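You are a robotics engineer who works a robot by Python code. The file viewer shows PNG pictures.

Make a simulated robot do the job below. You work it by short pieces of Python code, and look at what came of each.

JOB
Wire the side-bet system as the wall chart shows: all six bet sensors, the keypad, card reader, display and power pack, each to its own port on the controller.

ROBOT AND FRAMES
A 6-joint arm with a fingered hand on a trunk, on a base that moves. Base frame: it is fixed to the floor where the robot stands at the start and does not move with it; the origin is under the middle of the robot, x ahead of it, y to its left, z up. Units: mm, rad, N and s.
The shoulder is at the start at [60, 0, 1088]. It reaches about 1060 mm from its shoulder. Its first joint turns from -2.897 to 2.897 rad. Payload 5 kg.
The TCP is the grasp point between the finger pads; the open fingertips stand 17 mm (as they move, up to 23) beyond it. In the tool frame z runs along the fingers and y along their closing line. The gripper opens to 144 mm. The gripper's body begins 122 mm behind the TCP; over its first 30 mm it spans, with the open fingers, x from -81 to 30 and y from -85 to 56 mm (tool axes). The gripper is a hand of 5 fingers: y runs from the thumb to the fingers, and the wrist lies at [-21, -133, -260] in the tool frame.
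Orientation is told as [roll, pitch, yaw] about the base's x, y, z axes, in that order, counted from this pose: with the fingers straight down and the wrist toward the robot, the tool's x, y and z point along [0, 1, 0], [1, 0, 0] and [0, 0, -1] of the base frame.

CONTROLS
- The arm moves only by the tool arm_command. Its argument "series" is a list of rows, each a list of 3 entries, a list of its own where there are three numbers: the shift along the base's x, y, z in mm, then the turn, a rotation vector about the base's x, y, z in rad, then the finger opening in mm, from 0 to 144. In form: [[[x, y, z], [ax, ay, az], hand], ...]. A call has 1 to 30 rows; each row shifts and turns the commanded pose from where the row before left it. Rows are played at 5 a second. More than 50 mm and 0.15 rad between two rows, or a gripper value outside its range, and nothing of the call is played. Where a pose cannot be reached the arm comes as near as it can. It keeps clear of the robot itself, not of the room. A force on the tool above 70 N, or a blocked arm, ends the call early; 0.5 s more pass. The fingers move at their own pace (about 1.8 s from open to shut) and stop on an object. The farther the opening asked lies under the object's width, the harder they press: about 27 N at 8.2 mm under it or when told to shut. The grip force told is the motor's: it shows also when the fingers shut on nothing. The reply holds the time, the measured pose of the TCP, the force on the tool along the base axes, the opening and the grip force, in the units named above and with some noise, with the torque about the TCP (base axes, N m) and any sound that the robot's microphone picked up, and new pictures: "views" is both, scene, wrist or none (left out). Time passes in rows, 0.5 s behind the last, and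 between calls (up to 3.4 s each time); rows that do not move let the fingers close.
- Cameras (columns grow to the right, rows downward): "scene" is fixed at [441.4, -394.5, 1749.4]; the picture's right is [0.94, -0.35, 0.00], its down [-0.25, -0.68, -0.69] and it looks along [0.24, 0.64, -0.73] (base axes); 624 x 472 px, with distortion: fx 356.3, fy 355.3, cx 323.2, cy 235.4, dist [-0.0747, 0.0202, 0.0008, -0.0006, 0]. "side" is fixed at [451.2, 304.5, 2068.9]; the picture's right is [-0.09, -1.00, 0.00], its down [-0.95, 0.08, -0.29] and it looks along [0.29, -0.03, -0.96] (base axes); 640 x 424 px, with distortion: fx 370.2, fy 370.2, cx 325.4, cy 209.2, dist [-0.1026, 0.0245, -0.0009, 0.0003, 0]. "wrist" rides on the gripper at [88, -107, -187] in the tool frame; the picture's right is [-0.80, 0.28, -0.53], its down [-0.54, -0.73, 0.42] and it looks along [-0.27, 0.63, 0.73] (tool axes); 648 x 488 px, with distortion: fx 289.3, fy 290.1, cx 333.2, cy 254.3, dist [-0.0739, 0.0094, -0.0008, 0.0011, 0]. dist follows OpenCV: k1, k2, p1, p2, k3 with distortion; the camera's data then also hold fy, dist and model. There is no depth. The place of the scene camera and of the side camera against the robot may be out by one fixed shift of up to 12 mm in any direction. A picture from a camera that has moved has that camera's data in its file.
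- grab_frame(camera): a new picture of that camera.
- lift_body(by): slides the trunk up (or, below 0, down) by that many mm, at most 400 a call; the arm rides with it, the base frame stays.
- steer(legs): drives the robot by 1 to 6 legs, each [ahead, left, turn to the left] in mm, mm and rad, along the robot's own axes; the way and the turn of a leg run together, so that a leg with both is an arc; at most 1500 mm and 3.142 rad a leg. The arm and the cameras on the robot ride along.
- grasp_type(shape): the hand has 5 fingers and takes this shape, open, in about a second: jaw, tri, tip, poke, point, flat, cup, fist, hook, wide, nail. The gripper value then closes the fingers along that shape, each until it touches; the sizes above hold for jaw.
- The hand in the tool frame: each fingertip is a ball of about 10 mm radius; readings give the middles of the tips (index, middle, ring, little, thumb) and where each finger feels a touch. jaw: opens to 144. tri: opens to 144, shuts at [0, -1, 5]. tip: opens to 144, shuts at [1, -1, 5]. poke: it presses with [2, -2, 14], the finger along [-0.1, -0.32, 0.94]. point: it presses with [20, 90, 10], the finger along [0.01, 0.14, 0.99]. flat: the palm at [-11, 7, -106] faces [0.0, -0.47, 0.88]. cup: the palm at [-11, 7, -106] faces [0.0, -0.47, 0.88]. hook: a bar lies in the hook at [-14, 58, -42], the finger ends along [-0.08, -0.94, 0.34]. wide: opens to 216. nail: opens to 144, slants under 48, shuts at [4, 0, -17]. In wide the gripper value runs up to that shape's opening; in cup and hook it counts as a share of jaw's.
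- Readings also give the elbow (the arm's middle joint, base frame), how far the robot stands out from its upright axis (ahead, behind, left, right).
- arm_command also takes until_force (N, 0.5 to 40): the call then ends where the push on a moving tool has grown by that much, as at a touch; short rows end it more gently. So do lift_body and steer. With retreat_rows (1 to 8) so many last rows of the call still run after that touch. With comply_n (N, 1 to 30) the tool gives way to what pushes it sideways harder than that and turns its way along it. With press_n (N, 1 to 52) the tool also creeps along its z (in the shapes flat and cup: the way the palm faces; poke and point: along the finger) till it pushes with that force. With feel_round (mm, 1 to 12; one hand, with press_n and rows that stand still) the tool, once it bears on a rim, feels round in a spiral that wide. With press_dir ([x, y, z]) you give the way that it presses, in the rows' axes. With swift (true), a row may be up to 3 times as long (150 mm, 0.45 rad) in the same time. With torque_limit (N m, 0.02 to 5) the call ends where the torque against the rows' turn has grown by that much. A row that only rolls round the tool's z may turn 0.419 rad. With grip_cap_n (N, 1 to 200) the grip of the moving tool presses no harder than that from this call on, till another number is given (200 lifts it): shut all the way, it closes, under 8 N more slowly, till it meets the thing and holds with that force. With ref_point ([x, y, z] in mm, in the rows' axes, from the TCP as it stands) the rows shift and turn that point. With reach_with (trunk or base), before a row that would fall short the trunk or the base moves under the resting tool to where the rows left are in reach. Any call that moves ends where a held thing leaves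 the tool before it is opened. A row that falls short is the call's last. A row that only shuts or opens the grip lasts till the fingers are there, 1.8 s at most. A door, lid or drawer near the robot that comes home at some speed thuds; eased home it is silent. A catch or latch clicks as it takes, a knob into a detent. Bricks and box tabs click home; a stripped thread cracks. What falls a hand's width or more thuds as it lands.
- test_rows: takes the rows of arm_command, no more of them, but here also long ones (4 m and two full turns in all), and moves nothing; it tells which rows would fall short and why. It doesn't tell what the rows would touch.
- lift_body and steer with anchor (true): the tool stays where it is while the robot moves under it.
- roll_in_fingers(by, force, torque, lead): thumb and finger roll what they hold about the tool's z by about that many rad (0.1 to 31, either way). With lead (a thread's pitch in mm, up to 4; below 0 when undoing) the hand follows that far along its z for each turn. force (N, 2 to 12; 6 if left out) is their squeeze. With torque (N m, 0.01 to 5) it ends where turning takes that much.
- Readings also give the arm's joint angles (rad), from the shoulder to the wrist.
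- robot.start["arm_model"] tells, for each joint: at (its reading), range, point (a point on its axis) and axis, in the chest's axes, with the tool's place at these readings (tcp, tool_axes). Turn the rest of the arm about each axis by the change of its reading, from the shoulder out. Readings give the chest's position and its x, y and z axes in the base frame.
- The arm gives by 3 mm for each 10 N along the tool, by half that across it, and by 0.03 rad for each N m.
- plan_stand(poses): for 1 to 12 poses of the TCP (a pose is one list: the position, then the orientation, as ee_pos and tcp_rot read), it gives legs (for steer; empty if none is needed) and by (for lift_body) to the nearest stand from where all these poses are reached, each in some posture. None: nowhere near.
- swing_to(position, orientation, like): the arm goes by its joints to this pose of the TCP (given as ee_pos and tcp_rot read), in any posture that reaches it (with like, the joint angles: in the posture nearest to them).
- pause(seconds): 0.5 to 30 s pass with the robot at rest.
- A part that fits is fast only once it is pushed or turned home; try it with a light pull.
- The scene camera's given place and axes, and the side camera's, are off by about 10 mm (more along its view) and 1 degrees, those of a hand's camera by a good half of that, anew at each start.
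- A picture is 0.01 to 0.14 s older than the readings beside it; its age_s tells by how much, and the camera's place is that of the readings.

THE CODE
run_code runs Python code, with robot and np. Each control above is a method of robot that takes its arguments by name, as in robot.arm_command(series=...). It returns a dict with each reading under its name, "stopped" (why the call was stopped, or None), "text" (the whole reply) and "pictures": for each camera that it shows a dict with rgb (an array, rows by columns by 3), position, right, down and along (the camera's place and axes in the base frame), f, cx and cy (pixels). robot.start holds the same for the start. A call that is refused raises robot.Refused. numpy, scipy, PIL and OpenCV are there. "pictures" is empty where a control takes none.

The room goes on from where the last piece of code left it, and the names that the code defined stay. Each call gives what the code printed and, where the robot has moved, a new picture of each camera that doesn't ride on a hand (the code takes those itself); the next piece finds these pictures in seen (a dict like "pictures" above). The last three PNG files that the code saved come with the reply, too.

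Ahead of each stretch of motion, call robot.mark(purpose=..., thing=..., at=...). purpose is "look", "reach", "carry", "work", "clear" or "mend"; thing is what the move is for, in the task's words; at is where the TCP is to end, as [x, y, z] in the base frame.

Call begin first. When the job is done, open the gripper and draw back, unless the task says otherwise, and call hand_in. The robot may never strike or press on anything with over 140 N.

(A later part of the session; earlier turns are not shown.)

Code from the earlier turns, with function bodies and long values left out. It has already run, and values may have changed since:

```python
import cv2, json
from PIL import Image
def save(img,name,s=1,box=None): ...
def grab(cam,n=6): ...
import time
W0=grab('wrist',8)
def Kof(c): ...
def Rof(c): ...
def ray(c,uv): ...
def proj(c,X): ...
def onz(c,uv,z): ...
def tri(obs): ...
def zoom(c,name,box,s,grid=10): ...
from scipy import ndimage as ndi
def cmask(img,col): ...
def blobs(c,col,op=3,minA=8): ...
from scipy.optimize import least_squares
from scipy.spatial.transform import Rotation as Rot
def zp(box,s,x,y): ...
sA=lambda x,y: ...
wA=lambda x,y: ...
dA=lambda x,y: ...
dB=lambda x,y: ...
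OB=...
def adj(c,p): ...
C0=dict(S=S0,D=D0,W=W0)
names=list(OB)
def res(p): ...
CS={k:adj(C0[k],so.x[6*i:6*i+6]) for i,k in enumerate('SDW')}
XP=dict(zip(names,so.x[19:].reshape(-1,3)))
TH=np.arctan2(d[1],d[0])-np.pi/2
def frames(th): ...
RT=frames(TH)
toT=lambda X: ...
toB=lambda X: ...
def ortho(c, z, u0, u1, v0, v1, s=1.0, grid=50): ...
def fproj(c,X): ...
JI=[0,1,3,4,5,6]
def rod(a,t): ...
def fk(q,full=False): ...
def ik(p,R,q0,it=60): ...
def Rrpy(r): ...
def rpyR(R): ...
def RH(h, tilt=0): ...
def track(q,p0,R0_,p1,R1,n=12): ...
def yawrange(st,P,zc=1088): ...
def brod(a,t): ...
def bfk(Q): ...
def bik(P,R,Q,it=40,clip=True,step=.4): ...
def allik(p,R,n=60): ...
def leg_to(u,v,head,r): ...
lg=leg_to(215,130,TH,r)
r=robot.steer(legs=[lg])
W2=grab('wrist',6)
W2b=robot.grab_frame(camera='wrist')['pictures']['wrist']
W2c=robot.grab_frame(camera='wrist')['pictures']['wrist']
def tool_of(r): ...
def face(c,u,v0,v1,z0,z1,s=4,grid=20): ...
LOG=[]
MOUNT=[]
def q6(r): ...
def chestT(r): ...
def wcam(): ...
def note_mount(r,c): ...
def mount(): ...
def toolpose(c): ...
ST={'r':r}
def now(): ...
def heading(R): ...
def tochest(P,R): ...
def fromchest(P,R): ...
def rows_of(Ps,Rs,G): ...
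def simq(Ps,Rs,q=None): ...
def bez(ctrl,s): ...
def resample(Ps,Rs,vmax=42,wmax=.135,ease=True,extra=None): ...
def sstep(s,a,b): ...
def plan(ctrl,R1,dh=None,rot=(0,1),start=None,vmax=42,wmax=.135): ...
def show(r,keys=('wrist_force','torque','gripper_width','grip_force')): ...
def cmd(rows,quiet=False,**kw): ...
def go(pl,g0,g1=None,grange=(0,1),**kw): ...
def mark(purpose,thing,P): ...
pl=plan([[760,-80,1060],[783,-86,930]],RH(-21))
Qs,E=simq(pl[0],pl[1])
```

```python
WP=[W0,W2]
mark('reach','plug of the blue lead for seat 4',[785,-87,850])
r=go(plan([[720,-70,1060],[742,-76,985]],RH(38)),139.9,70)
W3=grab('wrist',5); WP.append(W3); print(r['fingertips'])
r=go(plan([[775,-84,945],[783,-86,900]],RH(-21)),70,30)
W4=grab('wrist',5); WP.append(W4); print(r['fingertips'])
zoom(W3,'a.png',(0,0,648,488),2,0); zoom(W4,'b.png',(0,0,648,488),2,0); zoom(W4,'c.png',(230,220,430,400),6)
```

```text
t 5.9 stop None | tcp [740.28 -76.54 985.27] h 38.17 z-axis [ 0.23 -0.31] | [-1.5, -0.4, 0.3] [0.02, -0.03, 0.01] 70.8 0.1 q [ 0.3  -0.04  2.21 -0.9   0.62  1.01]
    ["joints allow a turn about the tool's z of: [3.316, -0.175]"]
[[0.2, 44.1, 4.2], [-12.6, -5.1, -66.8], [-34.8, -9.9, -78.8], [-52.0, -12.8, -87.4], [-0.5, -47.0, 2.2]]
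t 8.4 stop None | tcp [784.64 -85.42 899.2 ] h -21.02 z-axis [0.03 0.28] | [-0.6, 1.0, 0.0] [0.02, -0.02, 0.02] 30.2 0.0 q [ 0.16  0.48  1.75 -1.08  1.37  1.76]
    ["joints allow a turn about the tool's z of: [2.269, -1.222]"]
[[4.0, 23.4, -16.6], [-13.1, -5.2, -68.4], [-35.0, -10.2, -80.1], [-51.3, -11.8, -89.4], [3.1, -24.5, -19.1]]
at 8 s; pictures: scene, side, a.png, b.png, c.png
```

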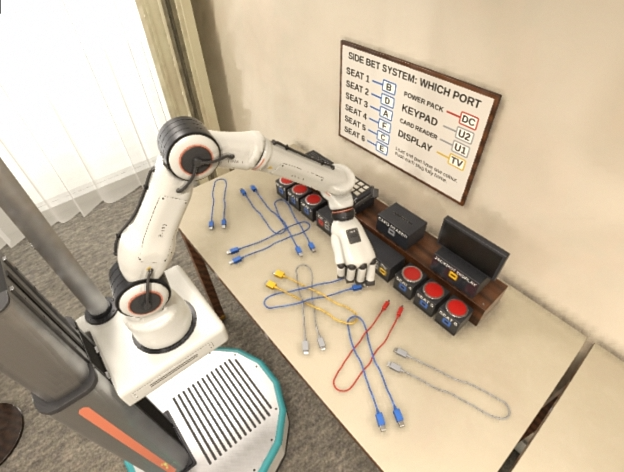

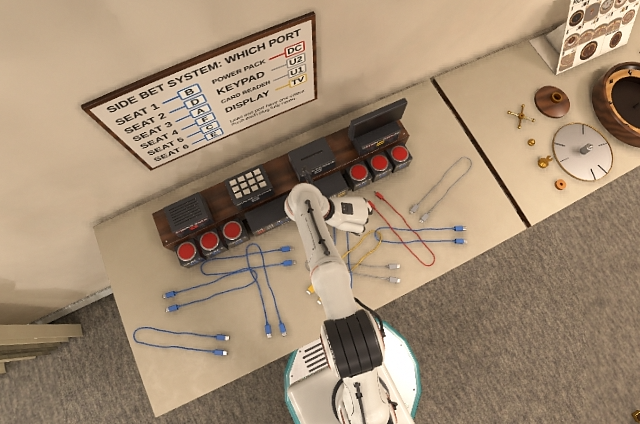

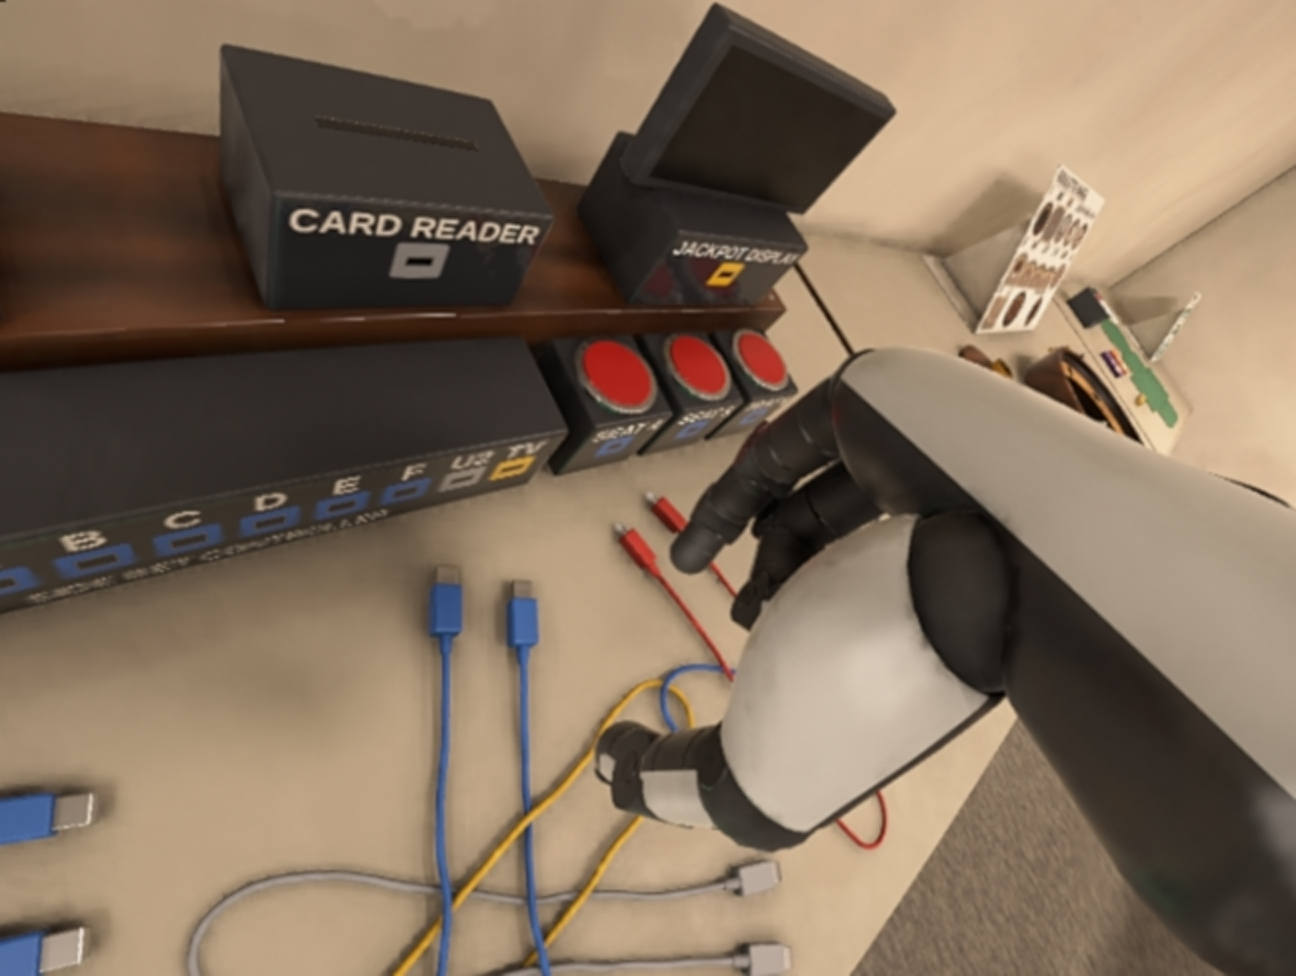

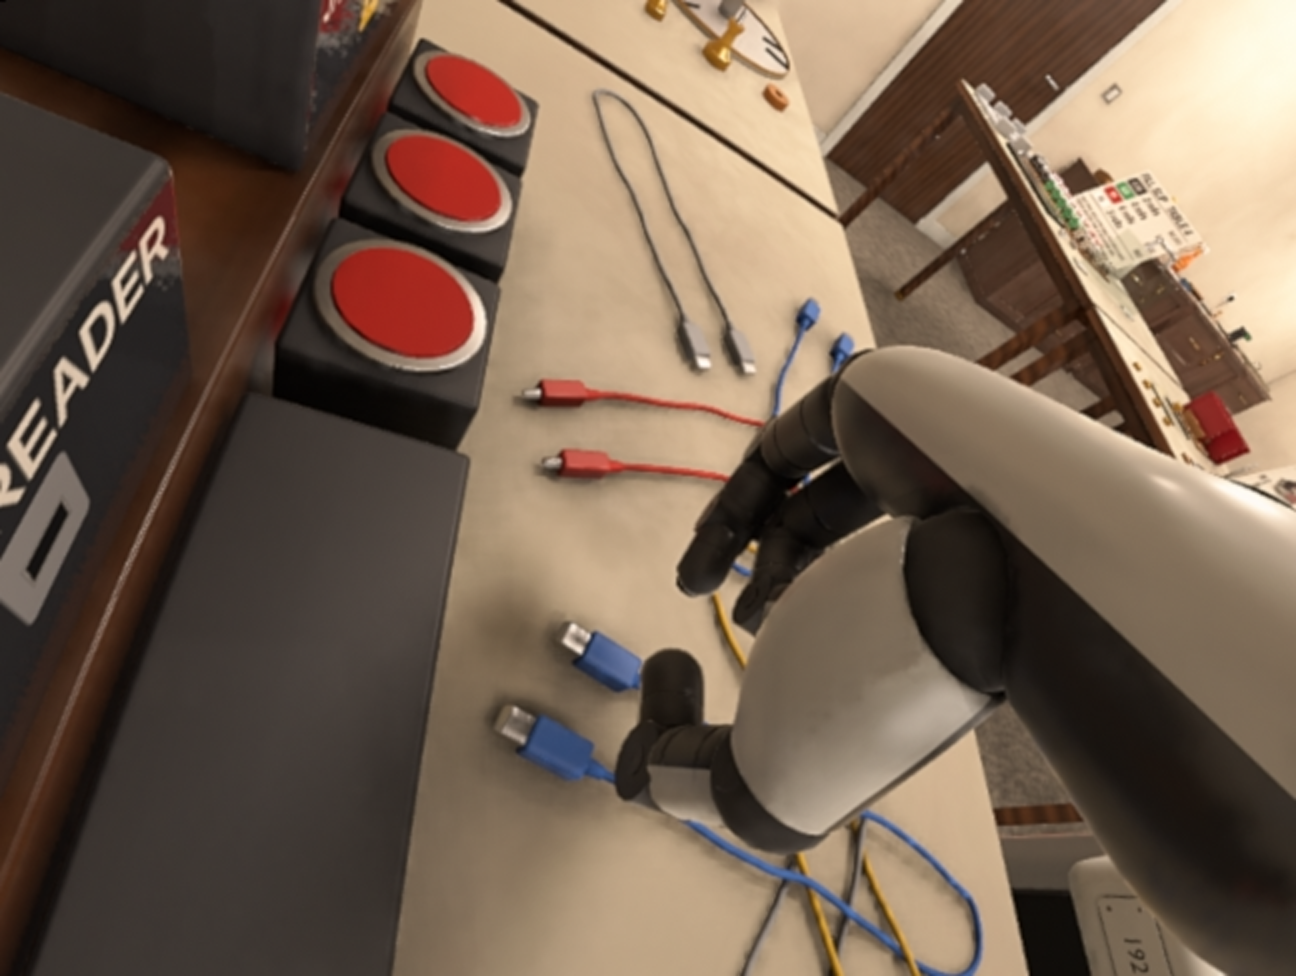

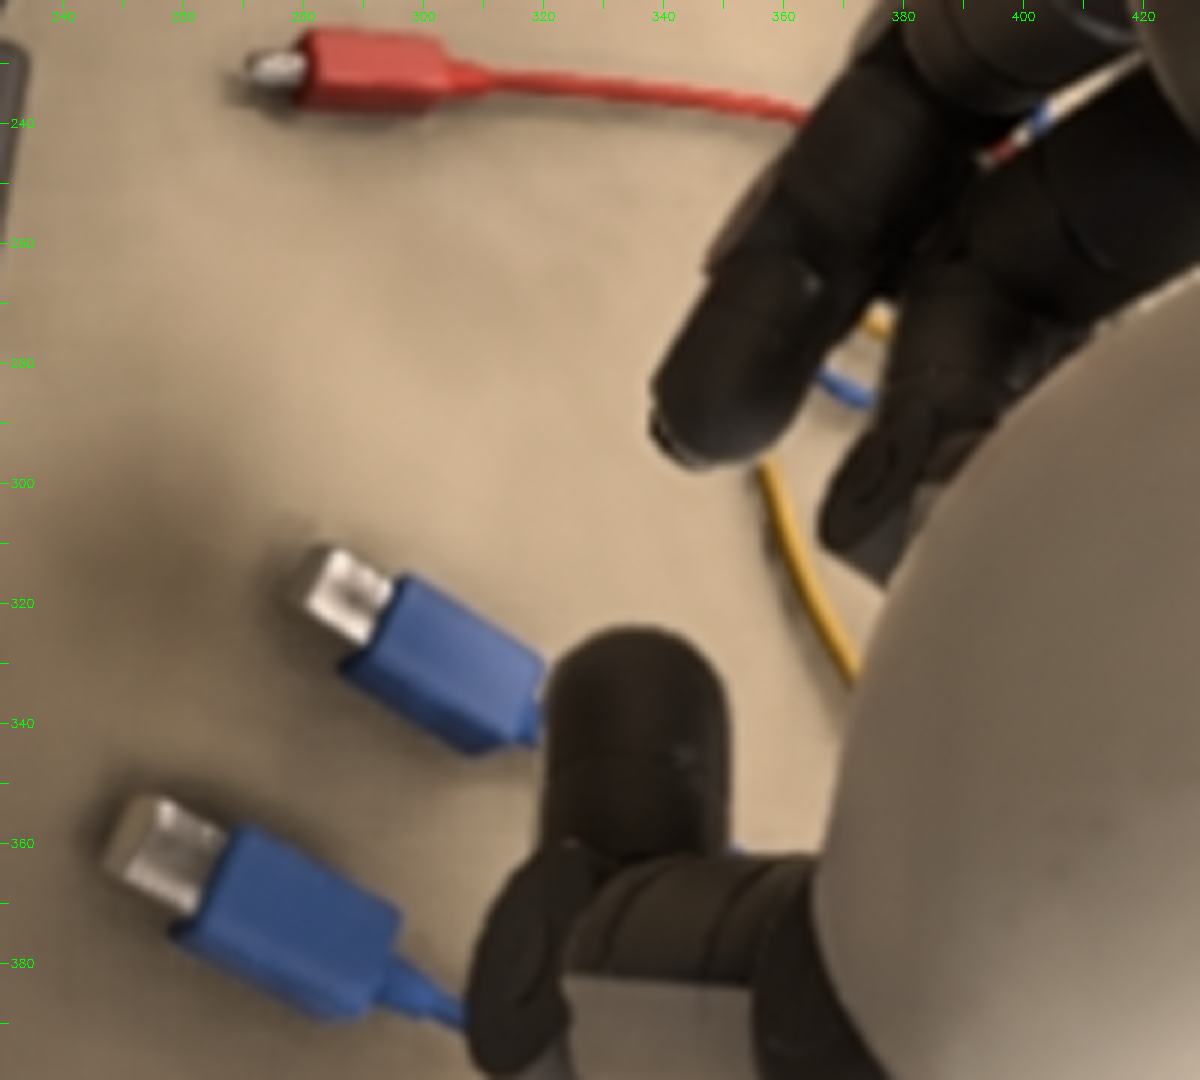

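```python
from scipy.special import erf
def projT(c,X): return fproj(c,toB(X))
def polycov(P,gx,gy,sig):
    a=0.5*np.sum(P[:,0]*np.roll(P[:,1],-1)-np.roll(P[:,0],-1)*P[:,1])
    if a<0: P=P[::-1]
    n=len(P); D=[]
    for i in range(n):
        e=P[(i+1)%n]-P[i]; L=np.hypot(*e)
        if L<1e-6: continue
        D.append((-(gx-P[i,0])*e[1]+(gy-P[i,1])*e[0])/L)
    F=[.5+.5*erf(d/(sig*1.41421)) for d in D]
    if len(F)==4: return np.clip(F[0]+F[2]-1,0,1)*np.clip(F[1]+F[3]-1,0,1)
    if len(F)>8: return .5+.5*erf(np.min(D,0)/(sig*1.41421))
    return np.prod(F,0)
def lin(img): return (img.astype(float)/255)**1.0
def solvecol(B,I,w):
    Bw=B*w[:,None]; C=np.linalg.solve(Bw.T@Bw+1e-3*np.eye(B.shape[1]),Bw.T@(I*w[:,None])); return B@C
def window(c,uvs,pad):
    H,W=c['rgb'].shape[:2]; x0,y0=np.floor(uvs.min(0)-pad).astype(int); x1,y1=np.ceil(uvs.max(0)+pad).astype(int)
    x0=max(x0,1);y0=max(y0,1);x1=min(x1,W-2);y1=min(y1,H-2)
    gy,gx=np.mgrid[y0:y1+1,x0:x1+1]; return gx.ravel(),gy.ravel()
HOLE=dict(b=(12.5,8),g=(13,5.2),y=(15,5.2),r=(5.5,5.5))
KIND=dict(DC='r',PP='r',U1='g',U2='g',KP='g',CR='g',TV='y',JD='y',**{k:'b' for k in 'A B C D E F S1 S2 S3 S4 S5 S6'.split()})
def rectv(P,w,h): return P+np.array([[0,w/2,h/2],[0,-w/2,h/2],[0,-w/2,-h/2],[0,w/2,-h/2]])
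def fitport(c,P,kind,free=False,search=6):
    P=np.array(P,float)
    def setup(P):
        uv=projT(c,rectv(P,31,27)); gx,gy=window(c,uv,2); m=polycov(uv,gx,gy,.3)>.02; return gx[m],gy[m]
    def res(p,gx,gy,P):
        Q=P+[0,p[0],p[1]]; fw,fh,hw,hh=(p[3:7] if free else (26,24)+HOLE[kind]); sig=abs(p[2])+.3
        f=polycov(projT(c,rectv(Q,fw,fh)),gx,gy,sig); h=polycov(projT(c,rectv(Q,hw,hh)),gx,gy,sig)
        I=lin(c['rgb'][gy,gx]); B=np.stack([1-f,f-h,h],1)
        return (solvecol(B,I,np.ones(len(gx)))-I).ravel()*20,I
    best=None
    for dv in np.arange(-search,search+.1,2):
        for dz in np.arange(-search,search+.1,2):
            gx,gy=setup(P+[0,dv,dz])
            if len(gx)<10: continue
            e,I=res(np.array([dv,dz,.6,26,24,*HOLE[kind]]),gx,gy,P); sc=(e**2).mean()/I.var(0).mean()
            if best is None or sc<best[0]: best=(sc,dv,dz)
    P=P+[0,best[1],best[2]]
    for k in range(2):
        gx,gy=setup(P); p0=np.array([0,0,.5]+([26,24,*HOLE[kind]] if free else []),float)
        so=least_squares(lambda p:res(p,gx,gy,P)[0],p0,loss='soft_l1',diff_step=None,x_scale=1.); P=P+[0,so.x[0],so.x[1]]
    e,I=res(so.x*np.r_[0,0,np.ones(len(so.x)-2)],gx,gy,P)
    return P,projT(c,P),so.x[2:],(e**2).mean()/400/I.var(0).mean()
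def fitbtn(c,P):
    P=np.array(P,float); a=np.linspace(0,2*np.pi,40,endpoint=False); circ=np.stack([np.cos(a),np.sin(a),0*a],1); rad=23
    for k in range(3):
        # radial edge search on redness
        rs=np.arange(8,36,.25); X=P+rs[None,:,None]*circ[:,None,:]; uv=projT(c,X).astype(np.float32)
        f=c['rgb'].astype(np.float32); red=f[...,0]-f[...,1]
        pr=cv2.remap(red,uv[...,0],uv[...,1],cv2.INTER_LINEAR); lv=np.median(pr[:,:16]); th=lv*.55+8
        pts=[]
        for i in range(40):
            j=np.argmax(pr[i]<th)
            if j>0: pts.append(P+circ[i]*(rs[j-1]+.25*(pr[i,j-1]-th)/(pr[i,j-1]-pr[i,j])))
        pts=np.array(pts); so=least_squares(lambda p:np.linalg.norm(pts[:,:2]-p[:2],axis=1)-p[2],[P[0],P[1],rad],loss='cauchy',f_scale=.4)
        P[:2]=so.x[:2];rad=so.x[2]
    return P,projT(c,P),rad,np.std(so.fun)
PT={n:toT(XP[n]) for n in names}
CT=['DC','U1','A','B','C','D','E','F','U2','TV']
for i,n in enumerate(CT): PT[n]=np.array([873,190-33.3*i,871.])
for n in ('S1','S2','S3','S4','S5','S6'): PT[n][0]=873;PT[n][2]=871
for c,nm,lst in((W3,'W3',['CR','JD','TV','U2','E','B','S4']),(W2,'W2',['PP','KP','CR','S2','DC','U1','A','TV']),(W0,'W0',['JD','TV','U2','F','S5'])):
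    for n in lst: 
        P,uv,x,q=fitport(c,PT[n],KIND[n],True); print(nm,n,P,uv,x,round(q,3))
for n in('bt4','bt5','bt6'): print(fitbtn(W4,PT[n]),fitbtn(W3,PT[n]))
```

```text
W3 CR [955.25 -62.45 954.19] [209.31 130.16] [ 0.5  26.02 23.14 13.05  4.82] 0.014
W3 JD [ 954.29 -294.99  956.29] [362.49 136.69] [ 0.53 26.11 23.08 14.37  5.11] 0.055
W3 TV [ 873.   -111.63  868.39] [255.73 233.56] [ 0.59 25.25 22.69 16.65  3.44] 0.062
W3 U2 [873.   -78.52 868.01] [230.96 238.98] [ 0.61 24.98 22.88 14.47  1.59] 0.124
W3 E [873.   -10.74 867.28] [170.57 252.37] [ 0.94 25.64 22.73 13.25  0.85] 0.176
W3 B [873.    91.02 866.15] [ 47.99 280.24] [ 0.76 25.78 22.72 13.51  7.33] 0.109
W3 S4 [ 873.   -193.96  875.39] [308.85 220.31] [  1.08  30.75  40.41   0.36 -30.51] 0.435
W2 PP [954.13 373.82 956.03] [91.54 48.77] [ 0.83 25.85 22.99  3.73  2.65] 0.101
W2 KP [953.66 161.45 956.09] [213.72 135.33] [ 0.46 25.76 22.89 13.36  4.9 ] 0.016
W2 CR [955.25 -60.74 954.27] [325.45 215.23] [ 0.48 25.74 23.05 13.66  5.11] 0.056
W2 S2 [873.   353.67 870.54] [ 65.4  124.88] [ 0.7  25.5  22.77 12.71  7.18] 0.24
W2 DC [873.   190.55 870.86] [159.14 186.17] [ 0.9  25.04 23.51  4.78 -1.13] 0.153
W2 U1 [873.   157.21 870.34] [177.46 198.26] [ 0.67 24.94 22.64 14.3   0.89] 0.091
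W2 A [873.   123.82 870.29] [195.51 209.93] [ 0.75 25.24 22.71 12.78  0.93] 0.091
W2 TV [ 873.   -109.11  870.27] [309.79 282.81] [ 0.55 25.59 23.11 16.13  2.02] 0.041
W0 JD [ 954.29 -287.27  959.32] [262.27  67.91] [ 0.58 25.56 22.6  15.58  4.11] 0.024
W0 TV [ 873.   -105.54  874.51] [153.78  81.85] [ 0.55 25.29 22.9  15.48  4.26] 0.029
W0 U2 [873.   -72.45 874.41] [135.29  73.91] [ 0.51 25.02 22.51 13.8   4.65] 0.05
W0 F [873.   -39.23 874.43] [116.06  65.62] [ 0.77 25.35 22.57 12.65  6.86] 0.052
W0 S5 [ 873.   -267.27  874.86] [234.92 117.42] [ 0.76 24.93 22.55 12.35  6.66] 0.255
(array([ 906.38, -191.14,  910.2 ]), array([203.12, 149.6 ]), np.float64(25.471858856372616), np.float64(0.3394255398814522)) (array([ 906.88, -191.43,  910.2 ]), array([308.76, 185.93]), np.float64(25.473467266110816), np.float64(0.25099403998434844))
(array([ 906.42, -273.19,  909.72]), array([223.09,  87.99]), np.float64(25.520092685813324), np.float64(0.32264093645961667)) (array([ 907.27, -272.49,  909.72]), array([349.12, 181.87]), np.float64(25.524763430814215), np.float64(0.39941021415089595))
(array([ 906.38, -354.3 ,  909.83]), array([237.86,  44.85]), np.float64(25.59519808137879), np.float64(0.455884241302682)) (array([ 907.2 , -353.59,  909.83]), array([380.98, 178.85]), np.float64(25.211946439775144), np.float64(0.3581303381036029))
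at 8 s; pictures: none, as the robot has not moved
```

```python
DIM=dict(b=[26,16,12,12,12,7],g=[26,17,9,11,12,4.5],y=[26,22,11,10,14,4.5],r=[26,11,11,10,5.5,5.5])  # body L,W,H ; tip L,W,H
FACES=[([1,3,7,5],(0,0,1)),([0,2,6,4],(0,0,-1)),([4,5,7,6],(1,0,0)),([0,1,3,2],(-1,0,0)),([2,3,7,6],(0,1,0)),([0,1,5,4],(0,-1,0))]
def boxpts(x0,x1,w,h): return np.array([[x,y,z] for x in(x0,x1) for y in(-w/2,w/2) for z in(-h/2,h/2)])
def hull(uv): return uv[cv2.convexHull(uv.astype(np.float32),returnPoints=False).ravel()]
def hullcov(uv,gx,gy,sig):
    P=hull(uv); a=np.sum(P[:,0]*np.roll(P[:,1],-1)-np.roll(P[:,0],-1)*P[:,1])
    if a<0: P=P[::-1]
    e=np.roll(P,-1,0)-P; L=np.hypot(e[:,0],e[:,1])+1e-9
    D=(-(gx[None]-P[:,0,None])*e[:,1,None]+(gy[None]-P[:,1,None])*e[:,0,None])/L[:,None]
    return .5+.5*erf(D.min(0)/(sig*1.41421))
def plugparts(d,kind):
    L,W,H,l,w,h=d; a=np.linspace(0,2*np.pi,10,endpoint=False)
    ring=lambda x,r: np.stack([np.full(10,x),r*np.cos(a),r*np.sin(a)],1)
    tip=boxpts(L/2,L/2+l,w,h) if kind!='r' else np.vstack([ring(L/2,w/2),ring(L/2+l,w/2)])
    return [boxpts(-L/2,L/2,W,H),tip,np.vstack([ring(-L/2,3.2),ring(-L/2-10,2.4)])]
def plugbasis(c,P,R,d,kind,gx,gy,sig=.7,shadow=True,bgq=True):
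    parts=plugparts(d,kind); cl=R.T@(RT@c['position']-P); L=d[0]
    order=sorted(range(3),key=lambda i:[1,0 if cl[0]>L/2 else 2,0 if cl[0]<-L/2 else 2][i])
    rem=np.ones(len(gx));B=[];tot=None
    for i in order:
        X=parts[i]; uv=projT(c,P+X@R.T); cov=hullcov(uv,gx,gy,sig)
        if len(X)==8:
            fs=[polycov(uv[f],gx,gy,sig)+1e-7 for f,n in FACES if np.dot(cl-X[f].mean(0),n)>0]
            s=np.sum(fs,0); fs=[f/s for f in fs]
            while len(fs)<3: fs.append(0*s)
            B+=[f*cov*rem for f in fs]
        else: B.append(cov*rem)
        rem=rem*(1-cov)
    x=(gx-gx.mean())/30;y=(gy-gy.mean())/30
    B+=[rem,rem*x,rem*y]
    if shadow:
        uv=projT(c,P+np.vstack(parts[:2])@R.T); sc=np.linalg.norm(RT@c['position']-P)/c['f']
        B+=[rem*hullcov(uv,gx,gy,3/sc),rem*hullcov(projT(c,P+parts[0]@R.T-[0,0,d[2]/2]),gx,gy,4/sc)]
    return np.stack(B,1),1-rem
def Rplug(h,pitch=0,roll=0): return Rot.from_euler('ZYX',[h,-pitch,roll],degrees=True).as_matrix()
def plugangles(R):
    a=Rot.from_matrix(R).as_euler('ZYX',degrees=True); return np.array([a[0],-a[1],a[2]])
def fingermask(c,dark=55):
    f=c['rgb'].astype(float); m=(f.max(2)<dark+25)&((f[...,2]-f[...,0])<6)&((f[...,0]-f[...,1])<25)
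    return ndi.binary_dilation(ndi.binary_opening(m,np.ones((4,4))),iterations=2)
def fitplug(cs,P,R,kind,free=(0,1,5),dims=False,prior=None,pad=3.5,iters=3,d=None,masks=None,shadow=True,sig0=None):
    # free: indices of (u,v,z,roll,pitch,yaw)
    if isinstance(cs,dict): cs=[cs]
    P=np.array(P,float); d=np.array(DIM[kind] if d is None else d,float); free=list(free); P00=P.copy();R00=R.copy()
    masks=masks or [fingermask(c) if c['f']<300 else np.zeros(c['rgb'].shape[:2],bool) for c in cs]
    def unpack(p):
        x=np.zeros(6);x[free]=p[:len(free)]
        return P+x[:3],R@Rot.from_rotvec(np.radians(x[3:])*3).as_matrix(),(d+p[len(free):] if dims else d)
    for it in range(iters):
        sig=[2.2,1.2,.65,.65,.65][it+max(0,3-iters)]; data=[]
        for c,m in zip(cs,masks):
            uv=projT(c,P+np.vstack(plugparts(d,kind)[:2])@R.T); pd=pad+(sig-.65)*3; gx,gy=window(c,uv,pd+1)
            k=(hullcov(uv,gx,gy,pd/2)>.023)&~m[gy,gx]; gx,gy=gx[k],gy[k]
            im=c['rgb'].astype(np.float32)/255
            if sig>.7:
                sb=np.sqrt(sig**2-.42); wv=(~m).astype(np.float32)
                im=cv2.GaussianBlur(im*wv[...,None],(0,0),sb)/(cv2.GaussianBlur(wv,(0,0),sb)[...,None]+1e-4)
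            data.append((c,gx,gy,im[gy,gx].astype(float)))
        def res(p):
            P2,R2,d2=unpack(p); out=[]
            for c,gx,gy,I in data:
                B,_=plugbasis(c,P2,R2,d2,kind,gx,gy,sig,shadow); out.append((solvecol(B,I,np.ones(len(gx)))-I).ravel()/.04)
            if prior is not None:
                out.append(np.r_[(P2-P00),np.degrees(Rot.from_matrix(R00.T@R2).as_rotvec())]/np.array(prior)*2)
            return np.concatenate(out)
        p0=np.zeros(len(free)+(6 if dims else 0))
        def jac(p):
            e=res(p); return np.stack([(res(p+.02*v)-e)/.02 for v in np.eye(len(p))],1)
        so=least_squares(res,p0,jac=jac,loss='soft_l1',max_nfev=25,xtol=1e-3,ftol=1e-5)
        P,R,d=unpack(so.x)
    return P,R,d,float(np.sqrt(np.mean(so.fun**2)))
def overlay(c,P,R,kind,name=None,s=10,d=None,half=45,extra=None):
    d=DIM[kind] if d is None else d; m=projT(c,P); H,W=c['rgb'].shape[:2]
    x0=int(np.clip(m[0]-half,0,W-2*half));y0=int(np.clip(m[1]-half,0,H-2*half))
    im=cv2.resize(np.ascontiguousarray(c['rgb'][y0:y0+2*half,x0:x0+2*half]),None,fx=s,fy=s,interpolation=cv2.INTER_CUBIC)
    im=(255*(im/255.)**.75).astype(np.uint8); cl=R.T@(RT@c['position']-P)
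    T=lambda uv:np.round((uv-[x0,y0]+.5)*s).astype(np.int32)
    for X in plugparts(d,kind)[:2]:
        uv=projT(c,P+X@R.T)
        if len(X)==8:
            for f,n in FACES:
                if np.dot(cl-X[f].mean(0),n)>0: cv2.polylines(im,[T(uv[f])],True,(0,255,0),1)
        else: cv2.polylines(im,[T(hull(uv))],True,(0,255,0),1)
    for X in (extra or []): cv2.polylines(im,[T(projT(c,X))],True,(255,0,255),1)
    if name: Image.fromarray(im).save(name)
    return im
t=time.time(); ims=[]
for c,n,h in((W4,'b5a',-20),(W4,'b5b',-20),(W3,'b5a',-20),(W4,'ra',12),(W2,'ya',103),(W3,'g1a',-123)):
    P,R,d,e=fitplug(c,PT[n]+[0,2,0],Rplug(h),n[0],dims=False)
    P,R,d,e=fitplug(c,P,R,n[0],dims=True,iters=1); print(n,P,plugangles(R),d,e); ims.append(overlay(c,P,R,n[0],s=7,d=d,half=35))
Image.fromarray(np.vstack([np.hstack(ims[:3]),np.hstack(ims[3:])])).save('a.png'); print(time.time()-t)
```

```text
b5a [806.58 -46.76 844.61] [-24.48  -0.     0.  ] [26.8  14.36 10.14 12.1   9.22  7.72] 1.099535369626647
b5b [784.51 -85.27 844.66] [-23.98  -0.     0.  ] [26.48 14.28 14.88 11.6  11.97  7.91] 1.4227308283275824
b5a [806.43 -47.68 844.61] [-22.39  -0.     0.  ] [27.02 14.06  9.14 12.17 14.46 17.46] 0.6427859224442234
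ra [ 801.98 -189.53  844.12] [13.3 -0.   0. ] [26.18 10.99 11.38  6.92  3.8   5.5 ] 1.0652052936529306
ya [632.58 114.47 844.6 ] [111.89  -0.     0.  ] [27.33 17.98 17.24  8.39 13.8   3.15] 0.9127328502743248
g1a [ 579.07 -154.97  844.34] [-111.53   -0.      0.  ] [27.91 14.73  9.85  4.67 13.86 13.21] 0.8242864643299119
11.113287210464478
at 8 s; pictures: a.png
```

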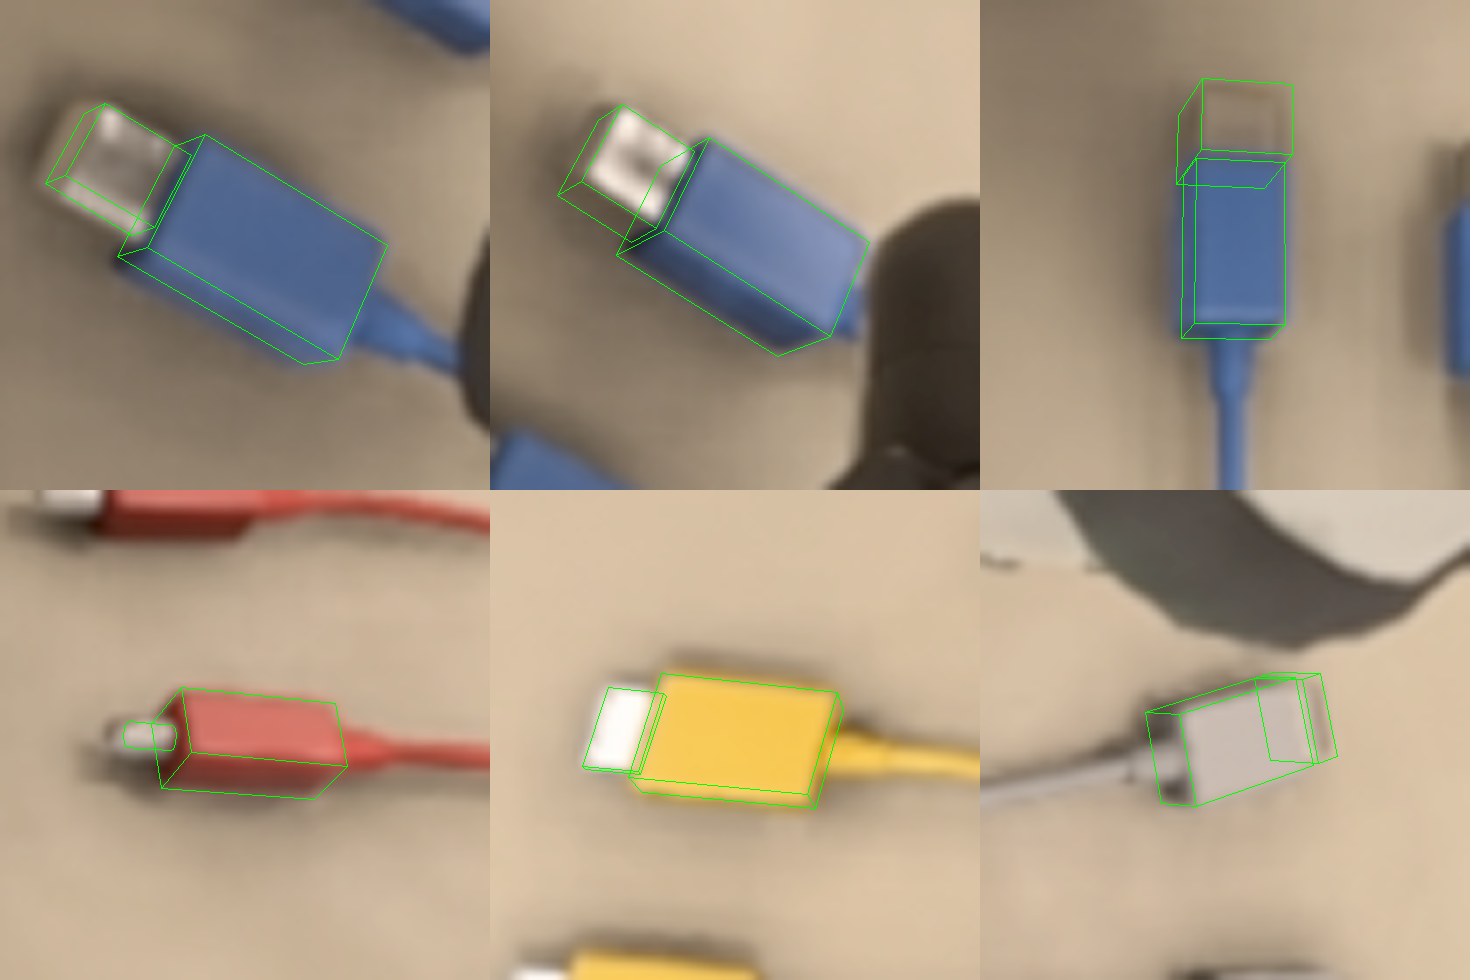

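```python
def chroma(im,kind):
    r,g,b=im[...,0],im[...,1],im[...,2]
    if kind in'bg': return b-.72*r
    if kind=='r': return r-1.2*g
    return (r+g)*.5-1.28*b
def fitplug(cs,P,R,kind,free=(0,1,5),dims=False,prior=None,pad=3.5,iters=3,d=None,masks=None,wl=.5):
    if isinstance(cs,dict): cs=[cs]
    P=np.array(P,float); d=np.array(DIM[kind] if d is None else d,float); free=list(free); P00=P.copy();R00=R.copy()
    masks=masks or [fingermask(c) if c['f']<300 else np.zeros(c['rgb'].shape[:2],bool) for c in cs]
    nd=0 if not dims else (6 if dims is True else dims)
    def unpack(p):
        x=np.zeros(6);x[free]=p[:len(free)]; d2=d.copy(); d2[:nd]+=p[len(free):]
        return P+x[:3],R@Rot.from_rotvec(np.radians(x[3:])*3).as_matrix(),d2
    for it in range(iters):
        sig=[2.5,1.3,.7,.7,.7][it+max(0,3-iters)]; data=[]
        for c,m in zip(cs,masks):
            uv=projT(c,P+np.vstack(plugparts(d,kind)[:2])@R.T); pd=pad+(sig-.7)*3; gx,gy=window(c,uv,pd+1)
            k=(hullcov(uv,gx,gy,pd/2)>.023)&~m[gy,gx]; gx,gy=gx[k],gy[k]
            im=c['rgb'].astype(np.float32)/255
            if sig>.75:
                sb=np.sqrt(sig**2-.49); wv=(~m).astype(np.float32)
                im=cv2.GaussianBlur(im*wv[...,None],(0,0),sb)/(cv2.GaussianBlur(wv,(0,0),sb)[...,None]+1e-4)
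            I=im[gy,gx].astype(float); ch=chroma(I,kind); data.append((c,gx,gy,I,ch/np.percentile(ch,92)))
        def res(p):
            P2,R2,d2=unpack(p); out=[]
            for c,gx,gy,I,ch in data:
                B,bi=plugbasis(c,P2,R2,d2,kind,gx,gy,sig)
                if sig<2: out.append((solvecol(B,I.mean(1,keepdims=True),np.ones(len(gx)))[:,0]-I.mean(1))/.04*wl)
                body,tip,rel,bg=bi
                Bc=np.stack([B[:,k] for k in body]+[B[:,rel],B[:,tip].sum(1),B[:,bg]],1)
                pr=np.array([.85,.85,.85,.85,.3 if kind=='g' else 0,0]); lam=np.array([2,2,2,2,.5,.5])
                co=np.linalg.solve(Bc.T@Bc+np.diag(lam),Bc.T@ch+lam*pr); co[:4]=np.maximum(co[:4],.5)
                out.append((Bc@co-ch)/.08)
            if prior is not None:
                out.append(np.r_[(P2-P00),np.degrees(Rot.from_matrix(R00.T@R2).as_rotvec())]/np.array(prior)*2)
            return np.concatenate(out)
        p0=np.zeros(len(free)+nd)
        def jac(p):
            e=res(p); return np.stack([(res(p+.02*v)-e)/.02 for v in np.eye(len(p))],1)
        so=least_squares(res,p0,jac=jac,loss='soft_l1',max_nfev=25,xtol=1e-3,ftol=1e-5)
        P,R,d=unpack(so.x)
    return P,R,d,float(np.sqrt(np.mean(so.fun**2)))
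def plugbasis(c,P,R,d,kind,gx,gy,sig=.7):
    parts=plugparts(d,kind); cl=R.T@(RT@c['position']-P); L=d[0]
    order=sorted(range(3),key=lambda i:[1,0 if cl[0]>L/2 else 2,0 if cl[0]<-L/2 else 2][i])
    rem=np.ones(len(gx));PB={}
    for i in order:
        X=parts[i]; uv=projT(c,P+X@R.T); cov=hullcov(uv,gx,gy,sig)
        if len(X)==8:
            fs=[0*cov]*3
            for f,n in FACES:
                if np.dot(cl-X[f].mean(0),n)>0: fs[int(np.argmax(np.abs(n)))]=polycov(uv[f],gx,gy,sig)+1e-7
            s=np.sum(fs,0)+1e-12; PB[i]=[f/s*cov*rem for f in fs]
        else: PB[i]=[cov*rem]
        rem=rem*(1-cov)
    B=PB[0]+PB[1]+PB[2]; nt=len(PB[1]); x=(gx-gx.mean())/30;y=(gy-gy.mean())/30
    uv=projT(c,P+np.vstack(parts[:2])@R.T); sc=np.linalg.norm(RT@c['position']-P)/c['f']
    B+=[rem,rem*x,rem*y,rem*hullcov(uv,gx,gy,3/sc),rem*hullcov(projT(c,P+parts[0]@R.T-[0,0,d[2]/2]),gx,gy,4/sc)]
    return np.stack(B,1),([0,1,2],list(range(3,3+nt)),3+nt,4+nt)
DIM=dict(b=[26,15,13,12,11.5,7],g=[26,16,9,11,12,4.5],y=[26,21,11,9,14,4.5],r=[26,11,11,9,5.5,5.5])
ims=[]
for c,n,h in((W4,'b5a',-20),(W4,'b5b',-20),(W3,'b5a',-20),(W4,'ra',12),(W2,'ya',103),(W3,'g1a',-123)):
    P,R,d,e=fitplug(c,PT[n]+[0,2,0],Rplug(h),n[0],dims=False)
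    P,R,d,e=fitplug(c,P,R,n[0],dims=4,iters=1); print(n,P,plugangles(R),d,e); ims.append(overlay(c,P,R,n[0],s=7,d=d,half=35))
Image.fromarray(np.vstack([np.hstack(ims[:3]),np.hstack(ims[3:])])).save('a.png')
```

```text
b5a [806.9  -46.23 844.61] [-22.56  -0.     0.  ] [27.1  15.64 11.67  9.48 11.5   7.  ] 0.7678877319374409
b5b [783.74 -85.52 844.66] [-23.57  -0.     0.  ] [26.52 15.17 12.44 10.02 11.5   7.  ] 0.8599301794213526
b5a [805.82 -46.92 844.61] [-21.61  -0.     0.  ] [26.39 15.17 13.83  3.69 11.5   7.  ] 0.6126385911279314
ra [ 801.81 -189.82  844.12] [14.71 -0.    0.  ] [26.77 11.65  8.85  6.85  5.5   5.5 ] 0.7562707029597108
ya [632.45 114.12 844.6 ] [111.61  -0.     0.  ] [26.74 19.22 17.92  9.04 14.    4.5 ] 0.6661860872986574
g1a [ 577.03 -156.7   844.34] [-114.14   -0.      0.  ] [28.63 14.84  5.53  5.51 12.    4.5 ] 0.8989027175104053
at 8 s; pictures: a.png
```

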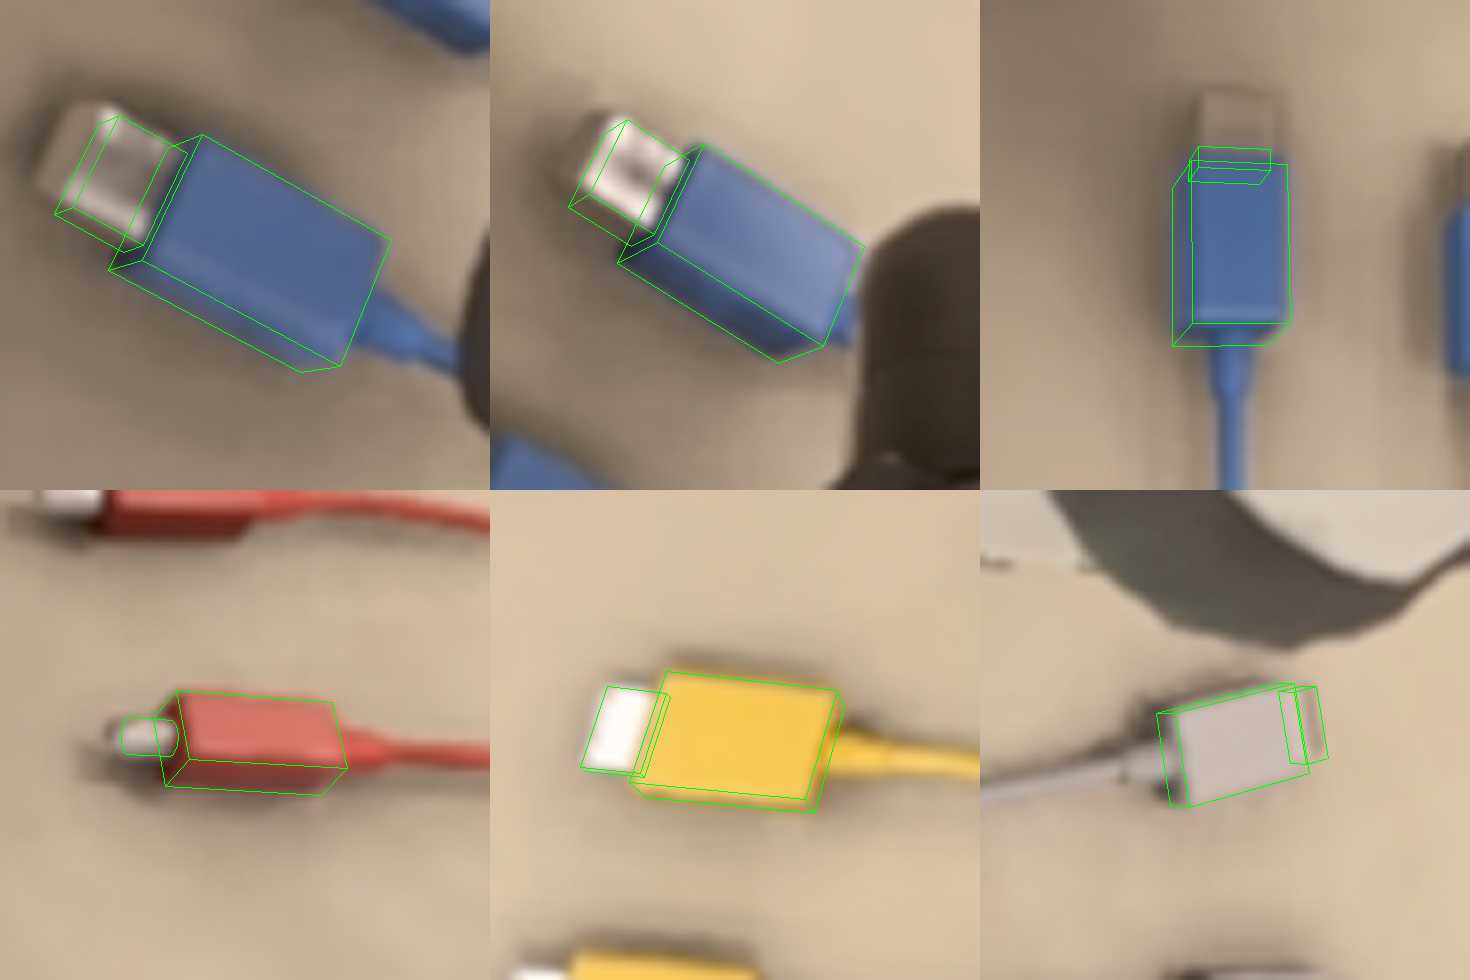

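```python
DIM=dict(b=[26.7,15.3,12.5,12.5,11.5,7],g=[26.7,16,8.5,12,12,4.5],y=[26.7,20.5,11,9,14,4.5],r=[26.7,11,11,10,5.5,5.5])
HOLE=dict(b=(12.6,7.6),g=(13.1,4.9),y=(15.2,5.0),r=(5.5,5.5))
HP=dict(b1a=-120,b1b=-118,b2a=82,b2b=86,b3a=-107,b3b=-107,b4a=170,b4b=178,b5a=-22,b5b=-23,b6a=-117,b6b=-117,ra=14,rb=22,ya=111,yb=108,g1a=-116,g1b=-123,g2a=112,g2b=112)
VIEW=[]
def observe(c,ports=(),btns=(),plugs=(),cc=None,search=6):
    cc=cc or c; o={}
    for n in ports:
        P,uv,x,q=fitport(cc,PT[n],KIND[n],search=search)
        o[n]=(uv,.15 if q<.08 else .3 if q<.2 else .6); print(n,(P-PT[n]).round(1),round(q,2),end='; ')
    for n in btns:
        P,uv,rad,s=fitbtn(cc,PT[n]); o[n]=(uv,.2); print(n,(P-PT[n]).round(1),round(rad,1),end='; ')
    for n in plugs:
        P,R,d,e=fitplug(cc,PT[n],Rplug(HP[n]),n[0]); o[n]=(projT(cc,P),.3); print(n,(P-PT[n]).round(1),round(heading(R),1),round(e,2),end='; ')
    print(); VIEW.append((c,o))
observe(W0,'B C D E F U2 TV S4 S5 S6 CR JD'.split(),['bt4','bt5','bt6'],['b5a','b5b','b6a','b6b','ra','rb'],search=8)
observe(W2,CT+'S1 S2 S3 S4 PP KP CR'.split(),['bt1','bt2','bt3'],['b3a','b3b','b5a','b5b','ra','ya','yb'])
observe(W3,'B C D E F U2 TV CR JD'.split(),['bt4','bt5','bt6'],['b5a','b5b','ra'])
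observe(W4,['CR'],['bt4','bt5','bt6'],['b5a','b5b','ra','rb','b6a'])
```

```text
B [0.  3.4 3.2] 0.11; C [0.  3.5 3.2] 0.08; D [0.  3.5 3.3] 0.11; E [0.  3.6 3.4] 0.12; F [0.  3.9 3.4] 0.06; U2 [0.  4.  3.4] 0.08; TV [0.  4.2 3.5] 0.04; S4 [0.  5.7 3.7] 0.22; S5 [0.  6.2 3.9] 0.27; S6 [0.  6.5 4.1] 0.23; CR [0.  6.  2.7] 0.08; JD [0.  5.9 1.3] 0.04; bt4 [2.7 5.6 0. ] 25.4; bt5 [3.  5.6 0. ] 25.4; bt6 [2.9 5.3 0. ] 25.0; b5a [1.7 5.2 0. ] -23.6 0.83; b5b [1.9 4.7 0. ] -24.1 0.78; b6a [0.3 3.7 0. ] -115.3 0.78; b6b [0.3 3.7 0. ] -118.9 0.72; ra [0.7 5.5 0. ] 14.6 0.81; rb [2.  6.2 0. ] 21.8 0.83; 
DC [ 0.   0.5 -0.1] 0.16; U1 [ 0.   0.5 -0.6] 0.14; A [ 0.   0.4 -0.7] 0.11; B [ 0.   0.4 -0.6] 0.16; C [ 0.   0.3 -0.6] 0.14; D [ 0.   0.3 -0.7] 0.17; E [ 0.   0.4 -0.4] 0.24; F [ 0.   0.4 -0.7] 0.11; U2 [ 0.   0.4 -0.5] 0.11; TV [ 0.   0.6 -0.7] 0.05; S1 [ 0.   0.7 -0.4] 0.22; S2 [ 0.   1.9 -0.5] 0.25; S3 [ 0.   2.7 -0.4] 0.25; S4 [ 0.   1.9 -0. ] 0.3; PP [ 0.   2.8 -0.4] 0.13; KP [0.  2.7 1.3] 0.03; CR [ 0.   1.4 -1.9] 0.04; bt1 [0.1 4.9 0. ] 25.5; bt2 [-0.2  3.6  0. ] 25.5; bt3 [-0.5  2.9  0. ] 25.4; b3a [-2.7 -0.4  0. ] -107.7 0.7; b3b [-2.3 -0.1  0. ] -107.1 0.65; b5a [-1.5  1.7  0. ] -22.3 0.72; b5b [-0.9  1.4  0. ] -23.3 0.73; ra [-1.1  3.5  0. ] 16.0 0.67; ya [-1.8  1.9  0. ] 111.7 0.75; yb [-2.   1.7  0. ] 109.0 0.78; 
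B [ 0.   0.9 -4.9] 0.12; C [ 0.   0.1 -4.6] 0.11; D [ 0.  -0.4 -4.1] 0.16; E [ 0.  -0.9 -3.8] 0.18; F [ 0.  -1.8 -3.3] 0.2; U2 [ 0.  -2.1 -3. ] 0.14; TV [ 0.  -1.9 -2.6] 0.07; CR [ 0.  -0.3 -2. ] 0.03; JD [ 0.  -1.8 -1.7] 0.07; bt4 [-1.5  1.2  0. ] 25.5; bt5 [-1.8  0.6  0. ] 25.5; bt6 [-1.8 -0.3  0. ] 25.2; b5a [-2.1  1.2  0. ] -21.6 0.67; b5b [-1.7  0.9  0. ] -22.4 0.71; ra [-0.8  2.7  0. ] 15.6 0.8; 
CR [ 0.  -0.2 -8. ] 0.18; bt4 [-2.   1.5  0. ] 25.5; bt5 [-2.6 -0.1  0. ] 25.5; bt6 [-2.6 -1.   0. ] 25.6; b5a [-1.7  2.3  0. ] -22.7 0.81; b5b [-1.7  1.9  0. ] -23.4 0.91; ra [-0.5  3.2  0. ] 14.8 0.84; rb [1.5 4.6 0. ] 22.0 0.82; b6a [-2.   2.1  0. ] -116.4 1.21;
at 8 s; pictures: none, as the robot has not moved
```

```python
CAL=np.zeros(6)
def corr(c,x=None):
    x=CAL if x is None else x
    if c['f']>300:
        q=dict(c); s=CS['S' if c['f']<360 else 'D']
        for k in('position','right','down','along'): q[k]=s[k]
        return q
    q=dict(c); R=Rof(c); q['position']=c['position']+R.T@x[:3]; q['right'],q['down'],q['along']=Rot.from_rotvec(x[3:6]/1000).as_matrix()@R; return q
def layout(g):
    u0,v0,z0,pit,uu,zu,skew,tilt=g[:8]; out={}
    for i,n in enumerate(CT): out[n]=np.array([u0,v0-pit*(i-4.5),z0])
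    for i,n in enumerate(['S1','S2','S3','S4','S5','S6']):
        out[n]=np.array([g[18],g[8+i],z0+g[19]]); out['bt%d'%(i+1)]=np.array([g[20],g[8+i],g[21]])
    for i,n in enumerate(['PP','KP','CR','JD']): out[n]=np.array([uu,g[14+i],zu])
    for n in out: out[n]=out[n]+np.array([skew,0,tilt])*(out[n][1]-40)/1000
    return out
PL=names[:20]
def ba(verbose=True,sp=.3,sr=.5):
    global CAL,GEO,ZP
    nv=len(VIEW)
    def unp(p):
        X=layout(p[6:28]); 
        for i,n in enumerate(PL): X[n]=np.array([p[29+2*i],p[30+2*i],p[28]+DIM[n[0]][2]/2])
        return X,p[69:81],p[81:].reshape(nv,6)
    def res(p,det=False):
        X,sd,dv=unp(p); r=[];D=[]
        for k,(c,o) in enumerate(VIEW):
            cc=corr(c,p[:6]+dv[k]); ns=list(o); e=projT(cc,np.array([X[n] for n in ns]))-np.array([o[n][0] for n in ns])
            D.append((ns,e)); r.append((e/np.array([o[n][1] for n in ns])[:,None]).ravel())
        for i,k in enumerate('SD'):
            cc=adj(C0[k],np.r_[sd[6*i:6*i+3],sd[6*i+3:6*i+6]/1000]); ns=[n for n in names if k in OB[n]]
            e=projT(cc,np.array([X[n] for n in ns]))-np.array([OB[n][k] for n in ns]); D.append((ns,e)); r.append(e.ravel()/.5)
        r+=[p[:3]/4,p[3:6]/7,sd/12,(dv[:,:3]/sp).ravel(),(dv[:,3:]/sr).ravel(),[(p[24]-p[6])/1.,p[25]/.3,p[13]/.3]]
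        return D if det else np.concatenate(r)
    p0=np.r_[CAL,GEO,ZP,np.array([PT[n][:2] for n in PL]).ravel(),np.zeros(12),np.zeros(6*nv)]
    so=least_squares(res,p0,loss='soft_l1',x_scale='jac',max_nfev=60); p=so.x
    sd_=np.sqrt(np.diag(np.linalg.inv(so.jac.T@so.jac)))
    X,sd,dv=unp(p); CAL=p[:6];GEO=p[6:28];ZP=p[28]
    for n in X: PT[n]=X[n]
    for i,k in enumerate('SD'): CS[k]=adj(C0[k],np.r_[sd[6*i:6*i+3],sd[6*i+3:6*i+6]/1000])
    print('cost',so.cost,'CAL',CAL,sd_[:6],'\nGEO',GEO,'\nsd',sd_[6:28],'table',ZP,sd_[28])
    if verbose:
        print(dv)
        for ns,e in res(p,True): print(round(float(np.sqrt((e**2).mean())),2),{n:x.round(1).tolist() for n,x in zip(ns,e) if np.abs(x).max()>.6})
GEO=np.array([873,40,871,33.2,954,956,0,0,433,352,271,-192,-273,-354,373,161,-62,-293,873,0,908,909.]);ZP=838.
ba()
for n in ('S4','F','b5a','b5b'): print(n,PT[n])
t_,M_=mount(); print(t_,np.std([m[0] for m in MOUNT],0), t_+M_.T@CAL[:3])
```

```text
cost 34.00310549873275 CAL [ 0.57 -2.56  0.13  3.83 -2.07 -0.18] [2.14 1.71 2.85 1.3  1.   1.12] 
GEO [ 870.76   39.25  876.55   32.91  950.51  961.22    0.65   -0.1   427.6   347.76  268.44 -189.99 -269.6  -349.17  367.46  158.52  -60.5  -289.36  871.23
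    0.06  905.58  914.12] 
sd [0.54 0.5  3.94 0.05 0.56 3.93 1.58 0.32 1.06 0.92 0.79 0.5  0.52 0.56 1.03 0.67 0.53 0.56 0.65 0.28 0.54 3.92] table 841.6733492997125 3.930492695376138
[[-0.07  0.12  0.14  0.4   0.03  0.01]
 [ 0.11  0.04 -0.13 -0.06 -0.09  0.26]
 [-0.17 -0.25 -0.04  0.12  0.16 -0.66]
 [ 0.13  0.02  0.03 -0.48 -0.11  0.17]]
0.11 {}
0.09 {}
0.15 {}
0.15 {}
0.22 {'b3a': [0.3, 0.8], 'b3b': [0.4, 0.8]}
0.27 {'rb': [-1.1, -0.7], 'S1': [0.8, 0.2], 'U1': [0.6, 0.2]}
S4 [ 871.08 -189.99  876.63]
F [870.71 -43.03 876.55]
b5a [807.17 -47.5  847.92]
b5b [784.19 -86.35 847.92]
[  87.28 -107.63 -186.62] [0.77 0.5  0.42] [  88.18 -105.52 -187.91]
at 8 s; pictures: none, as the robot has not moved
```

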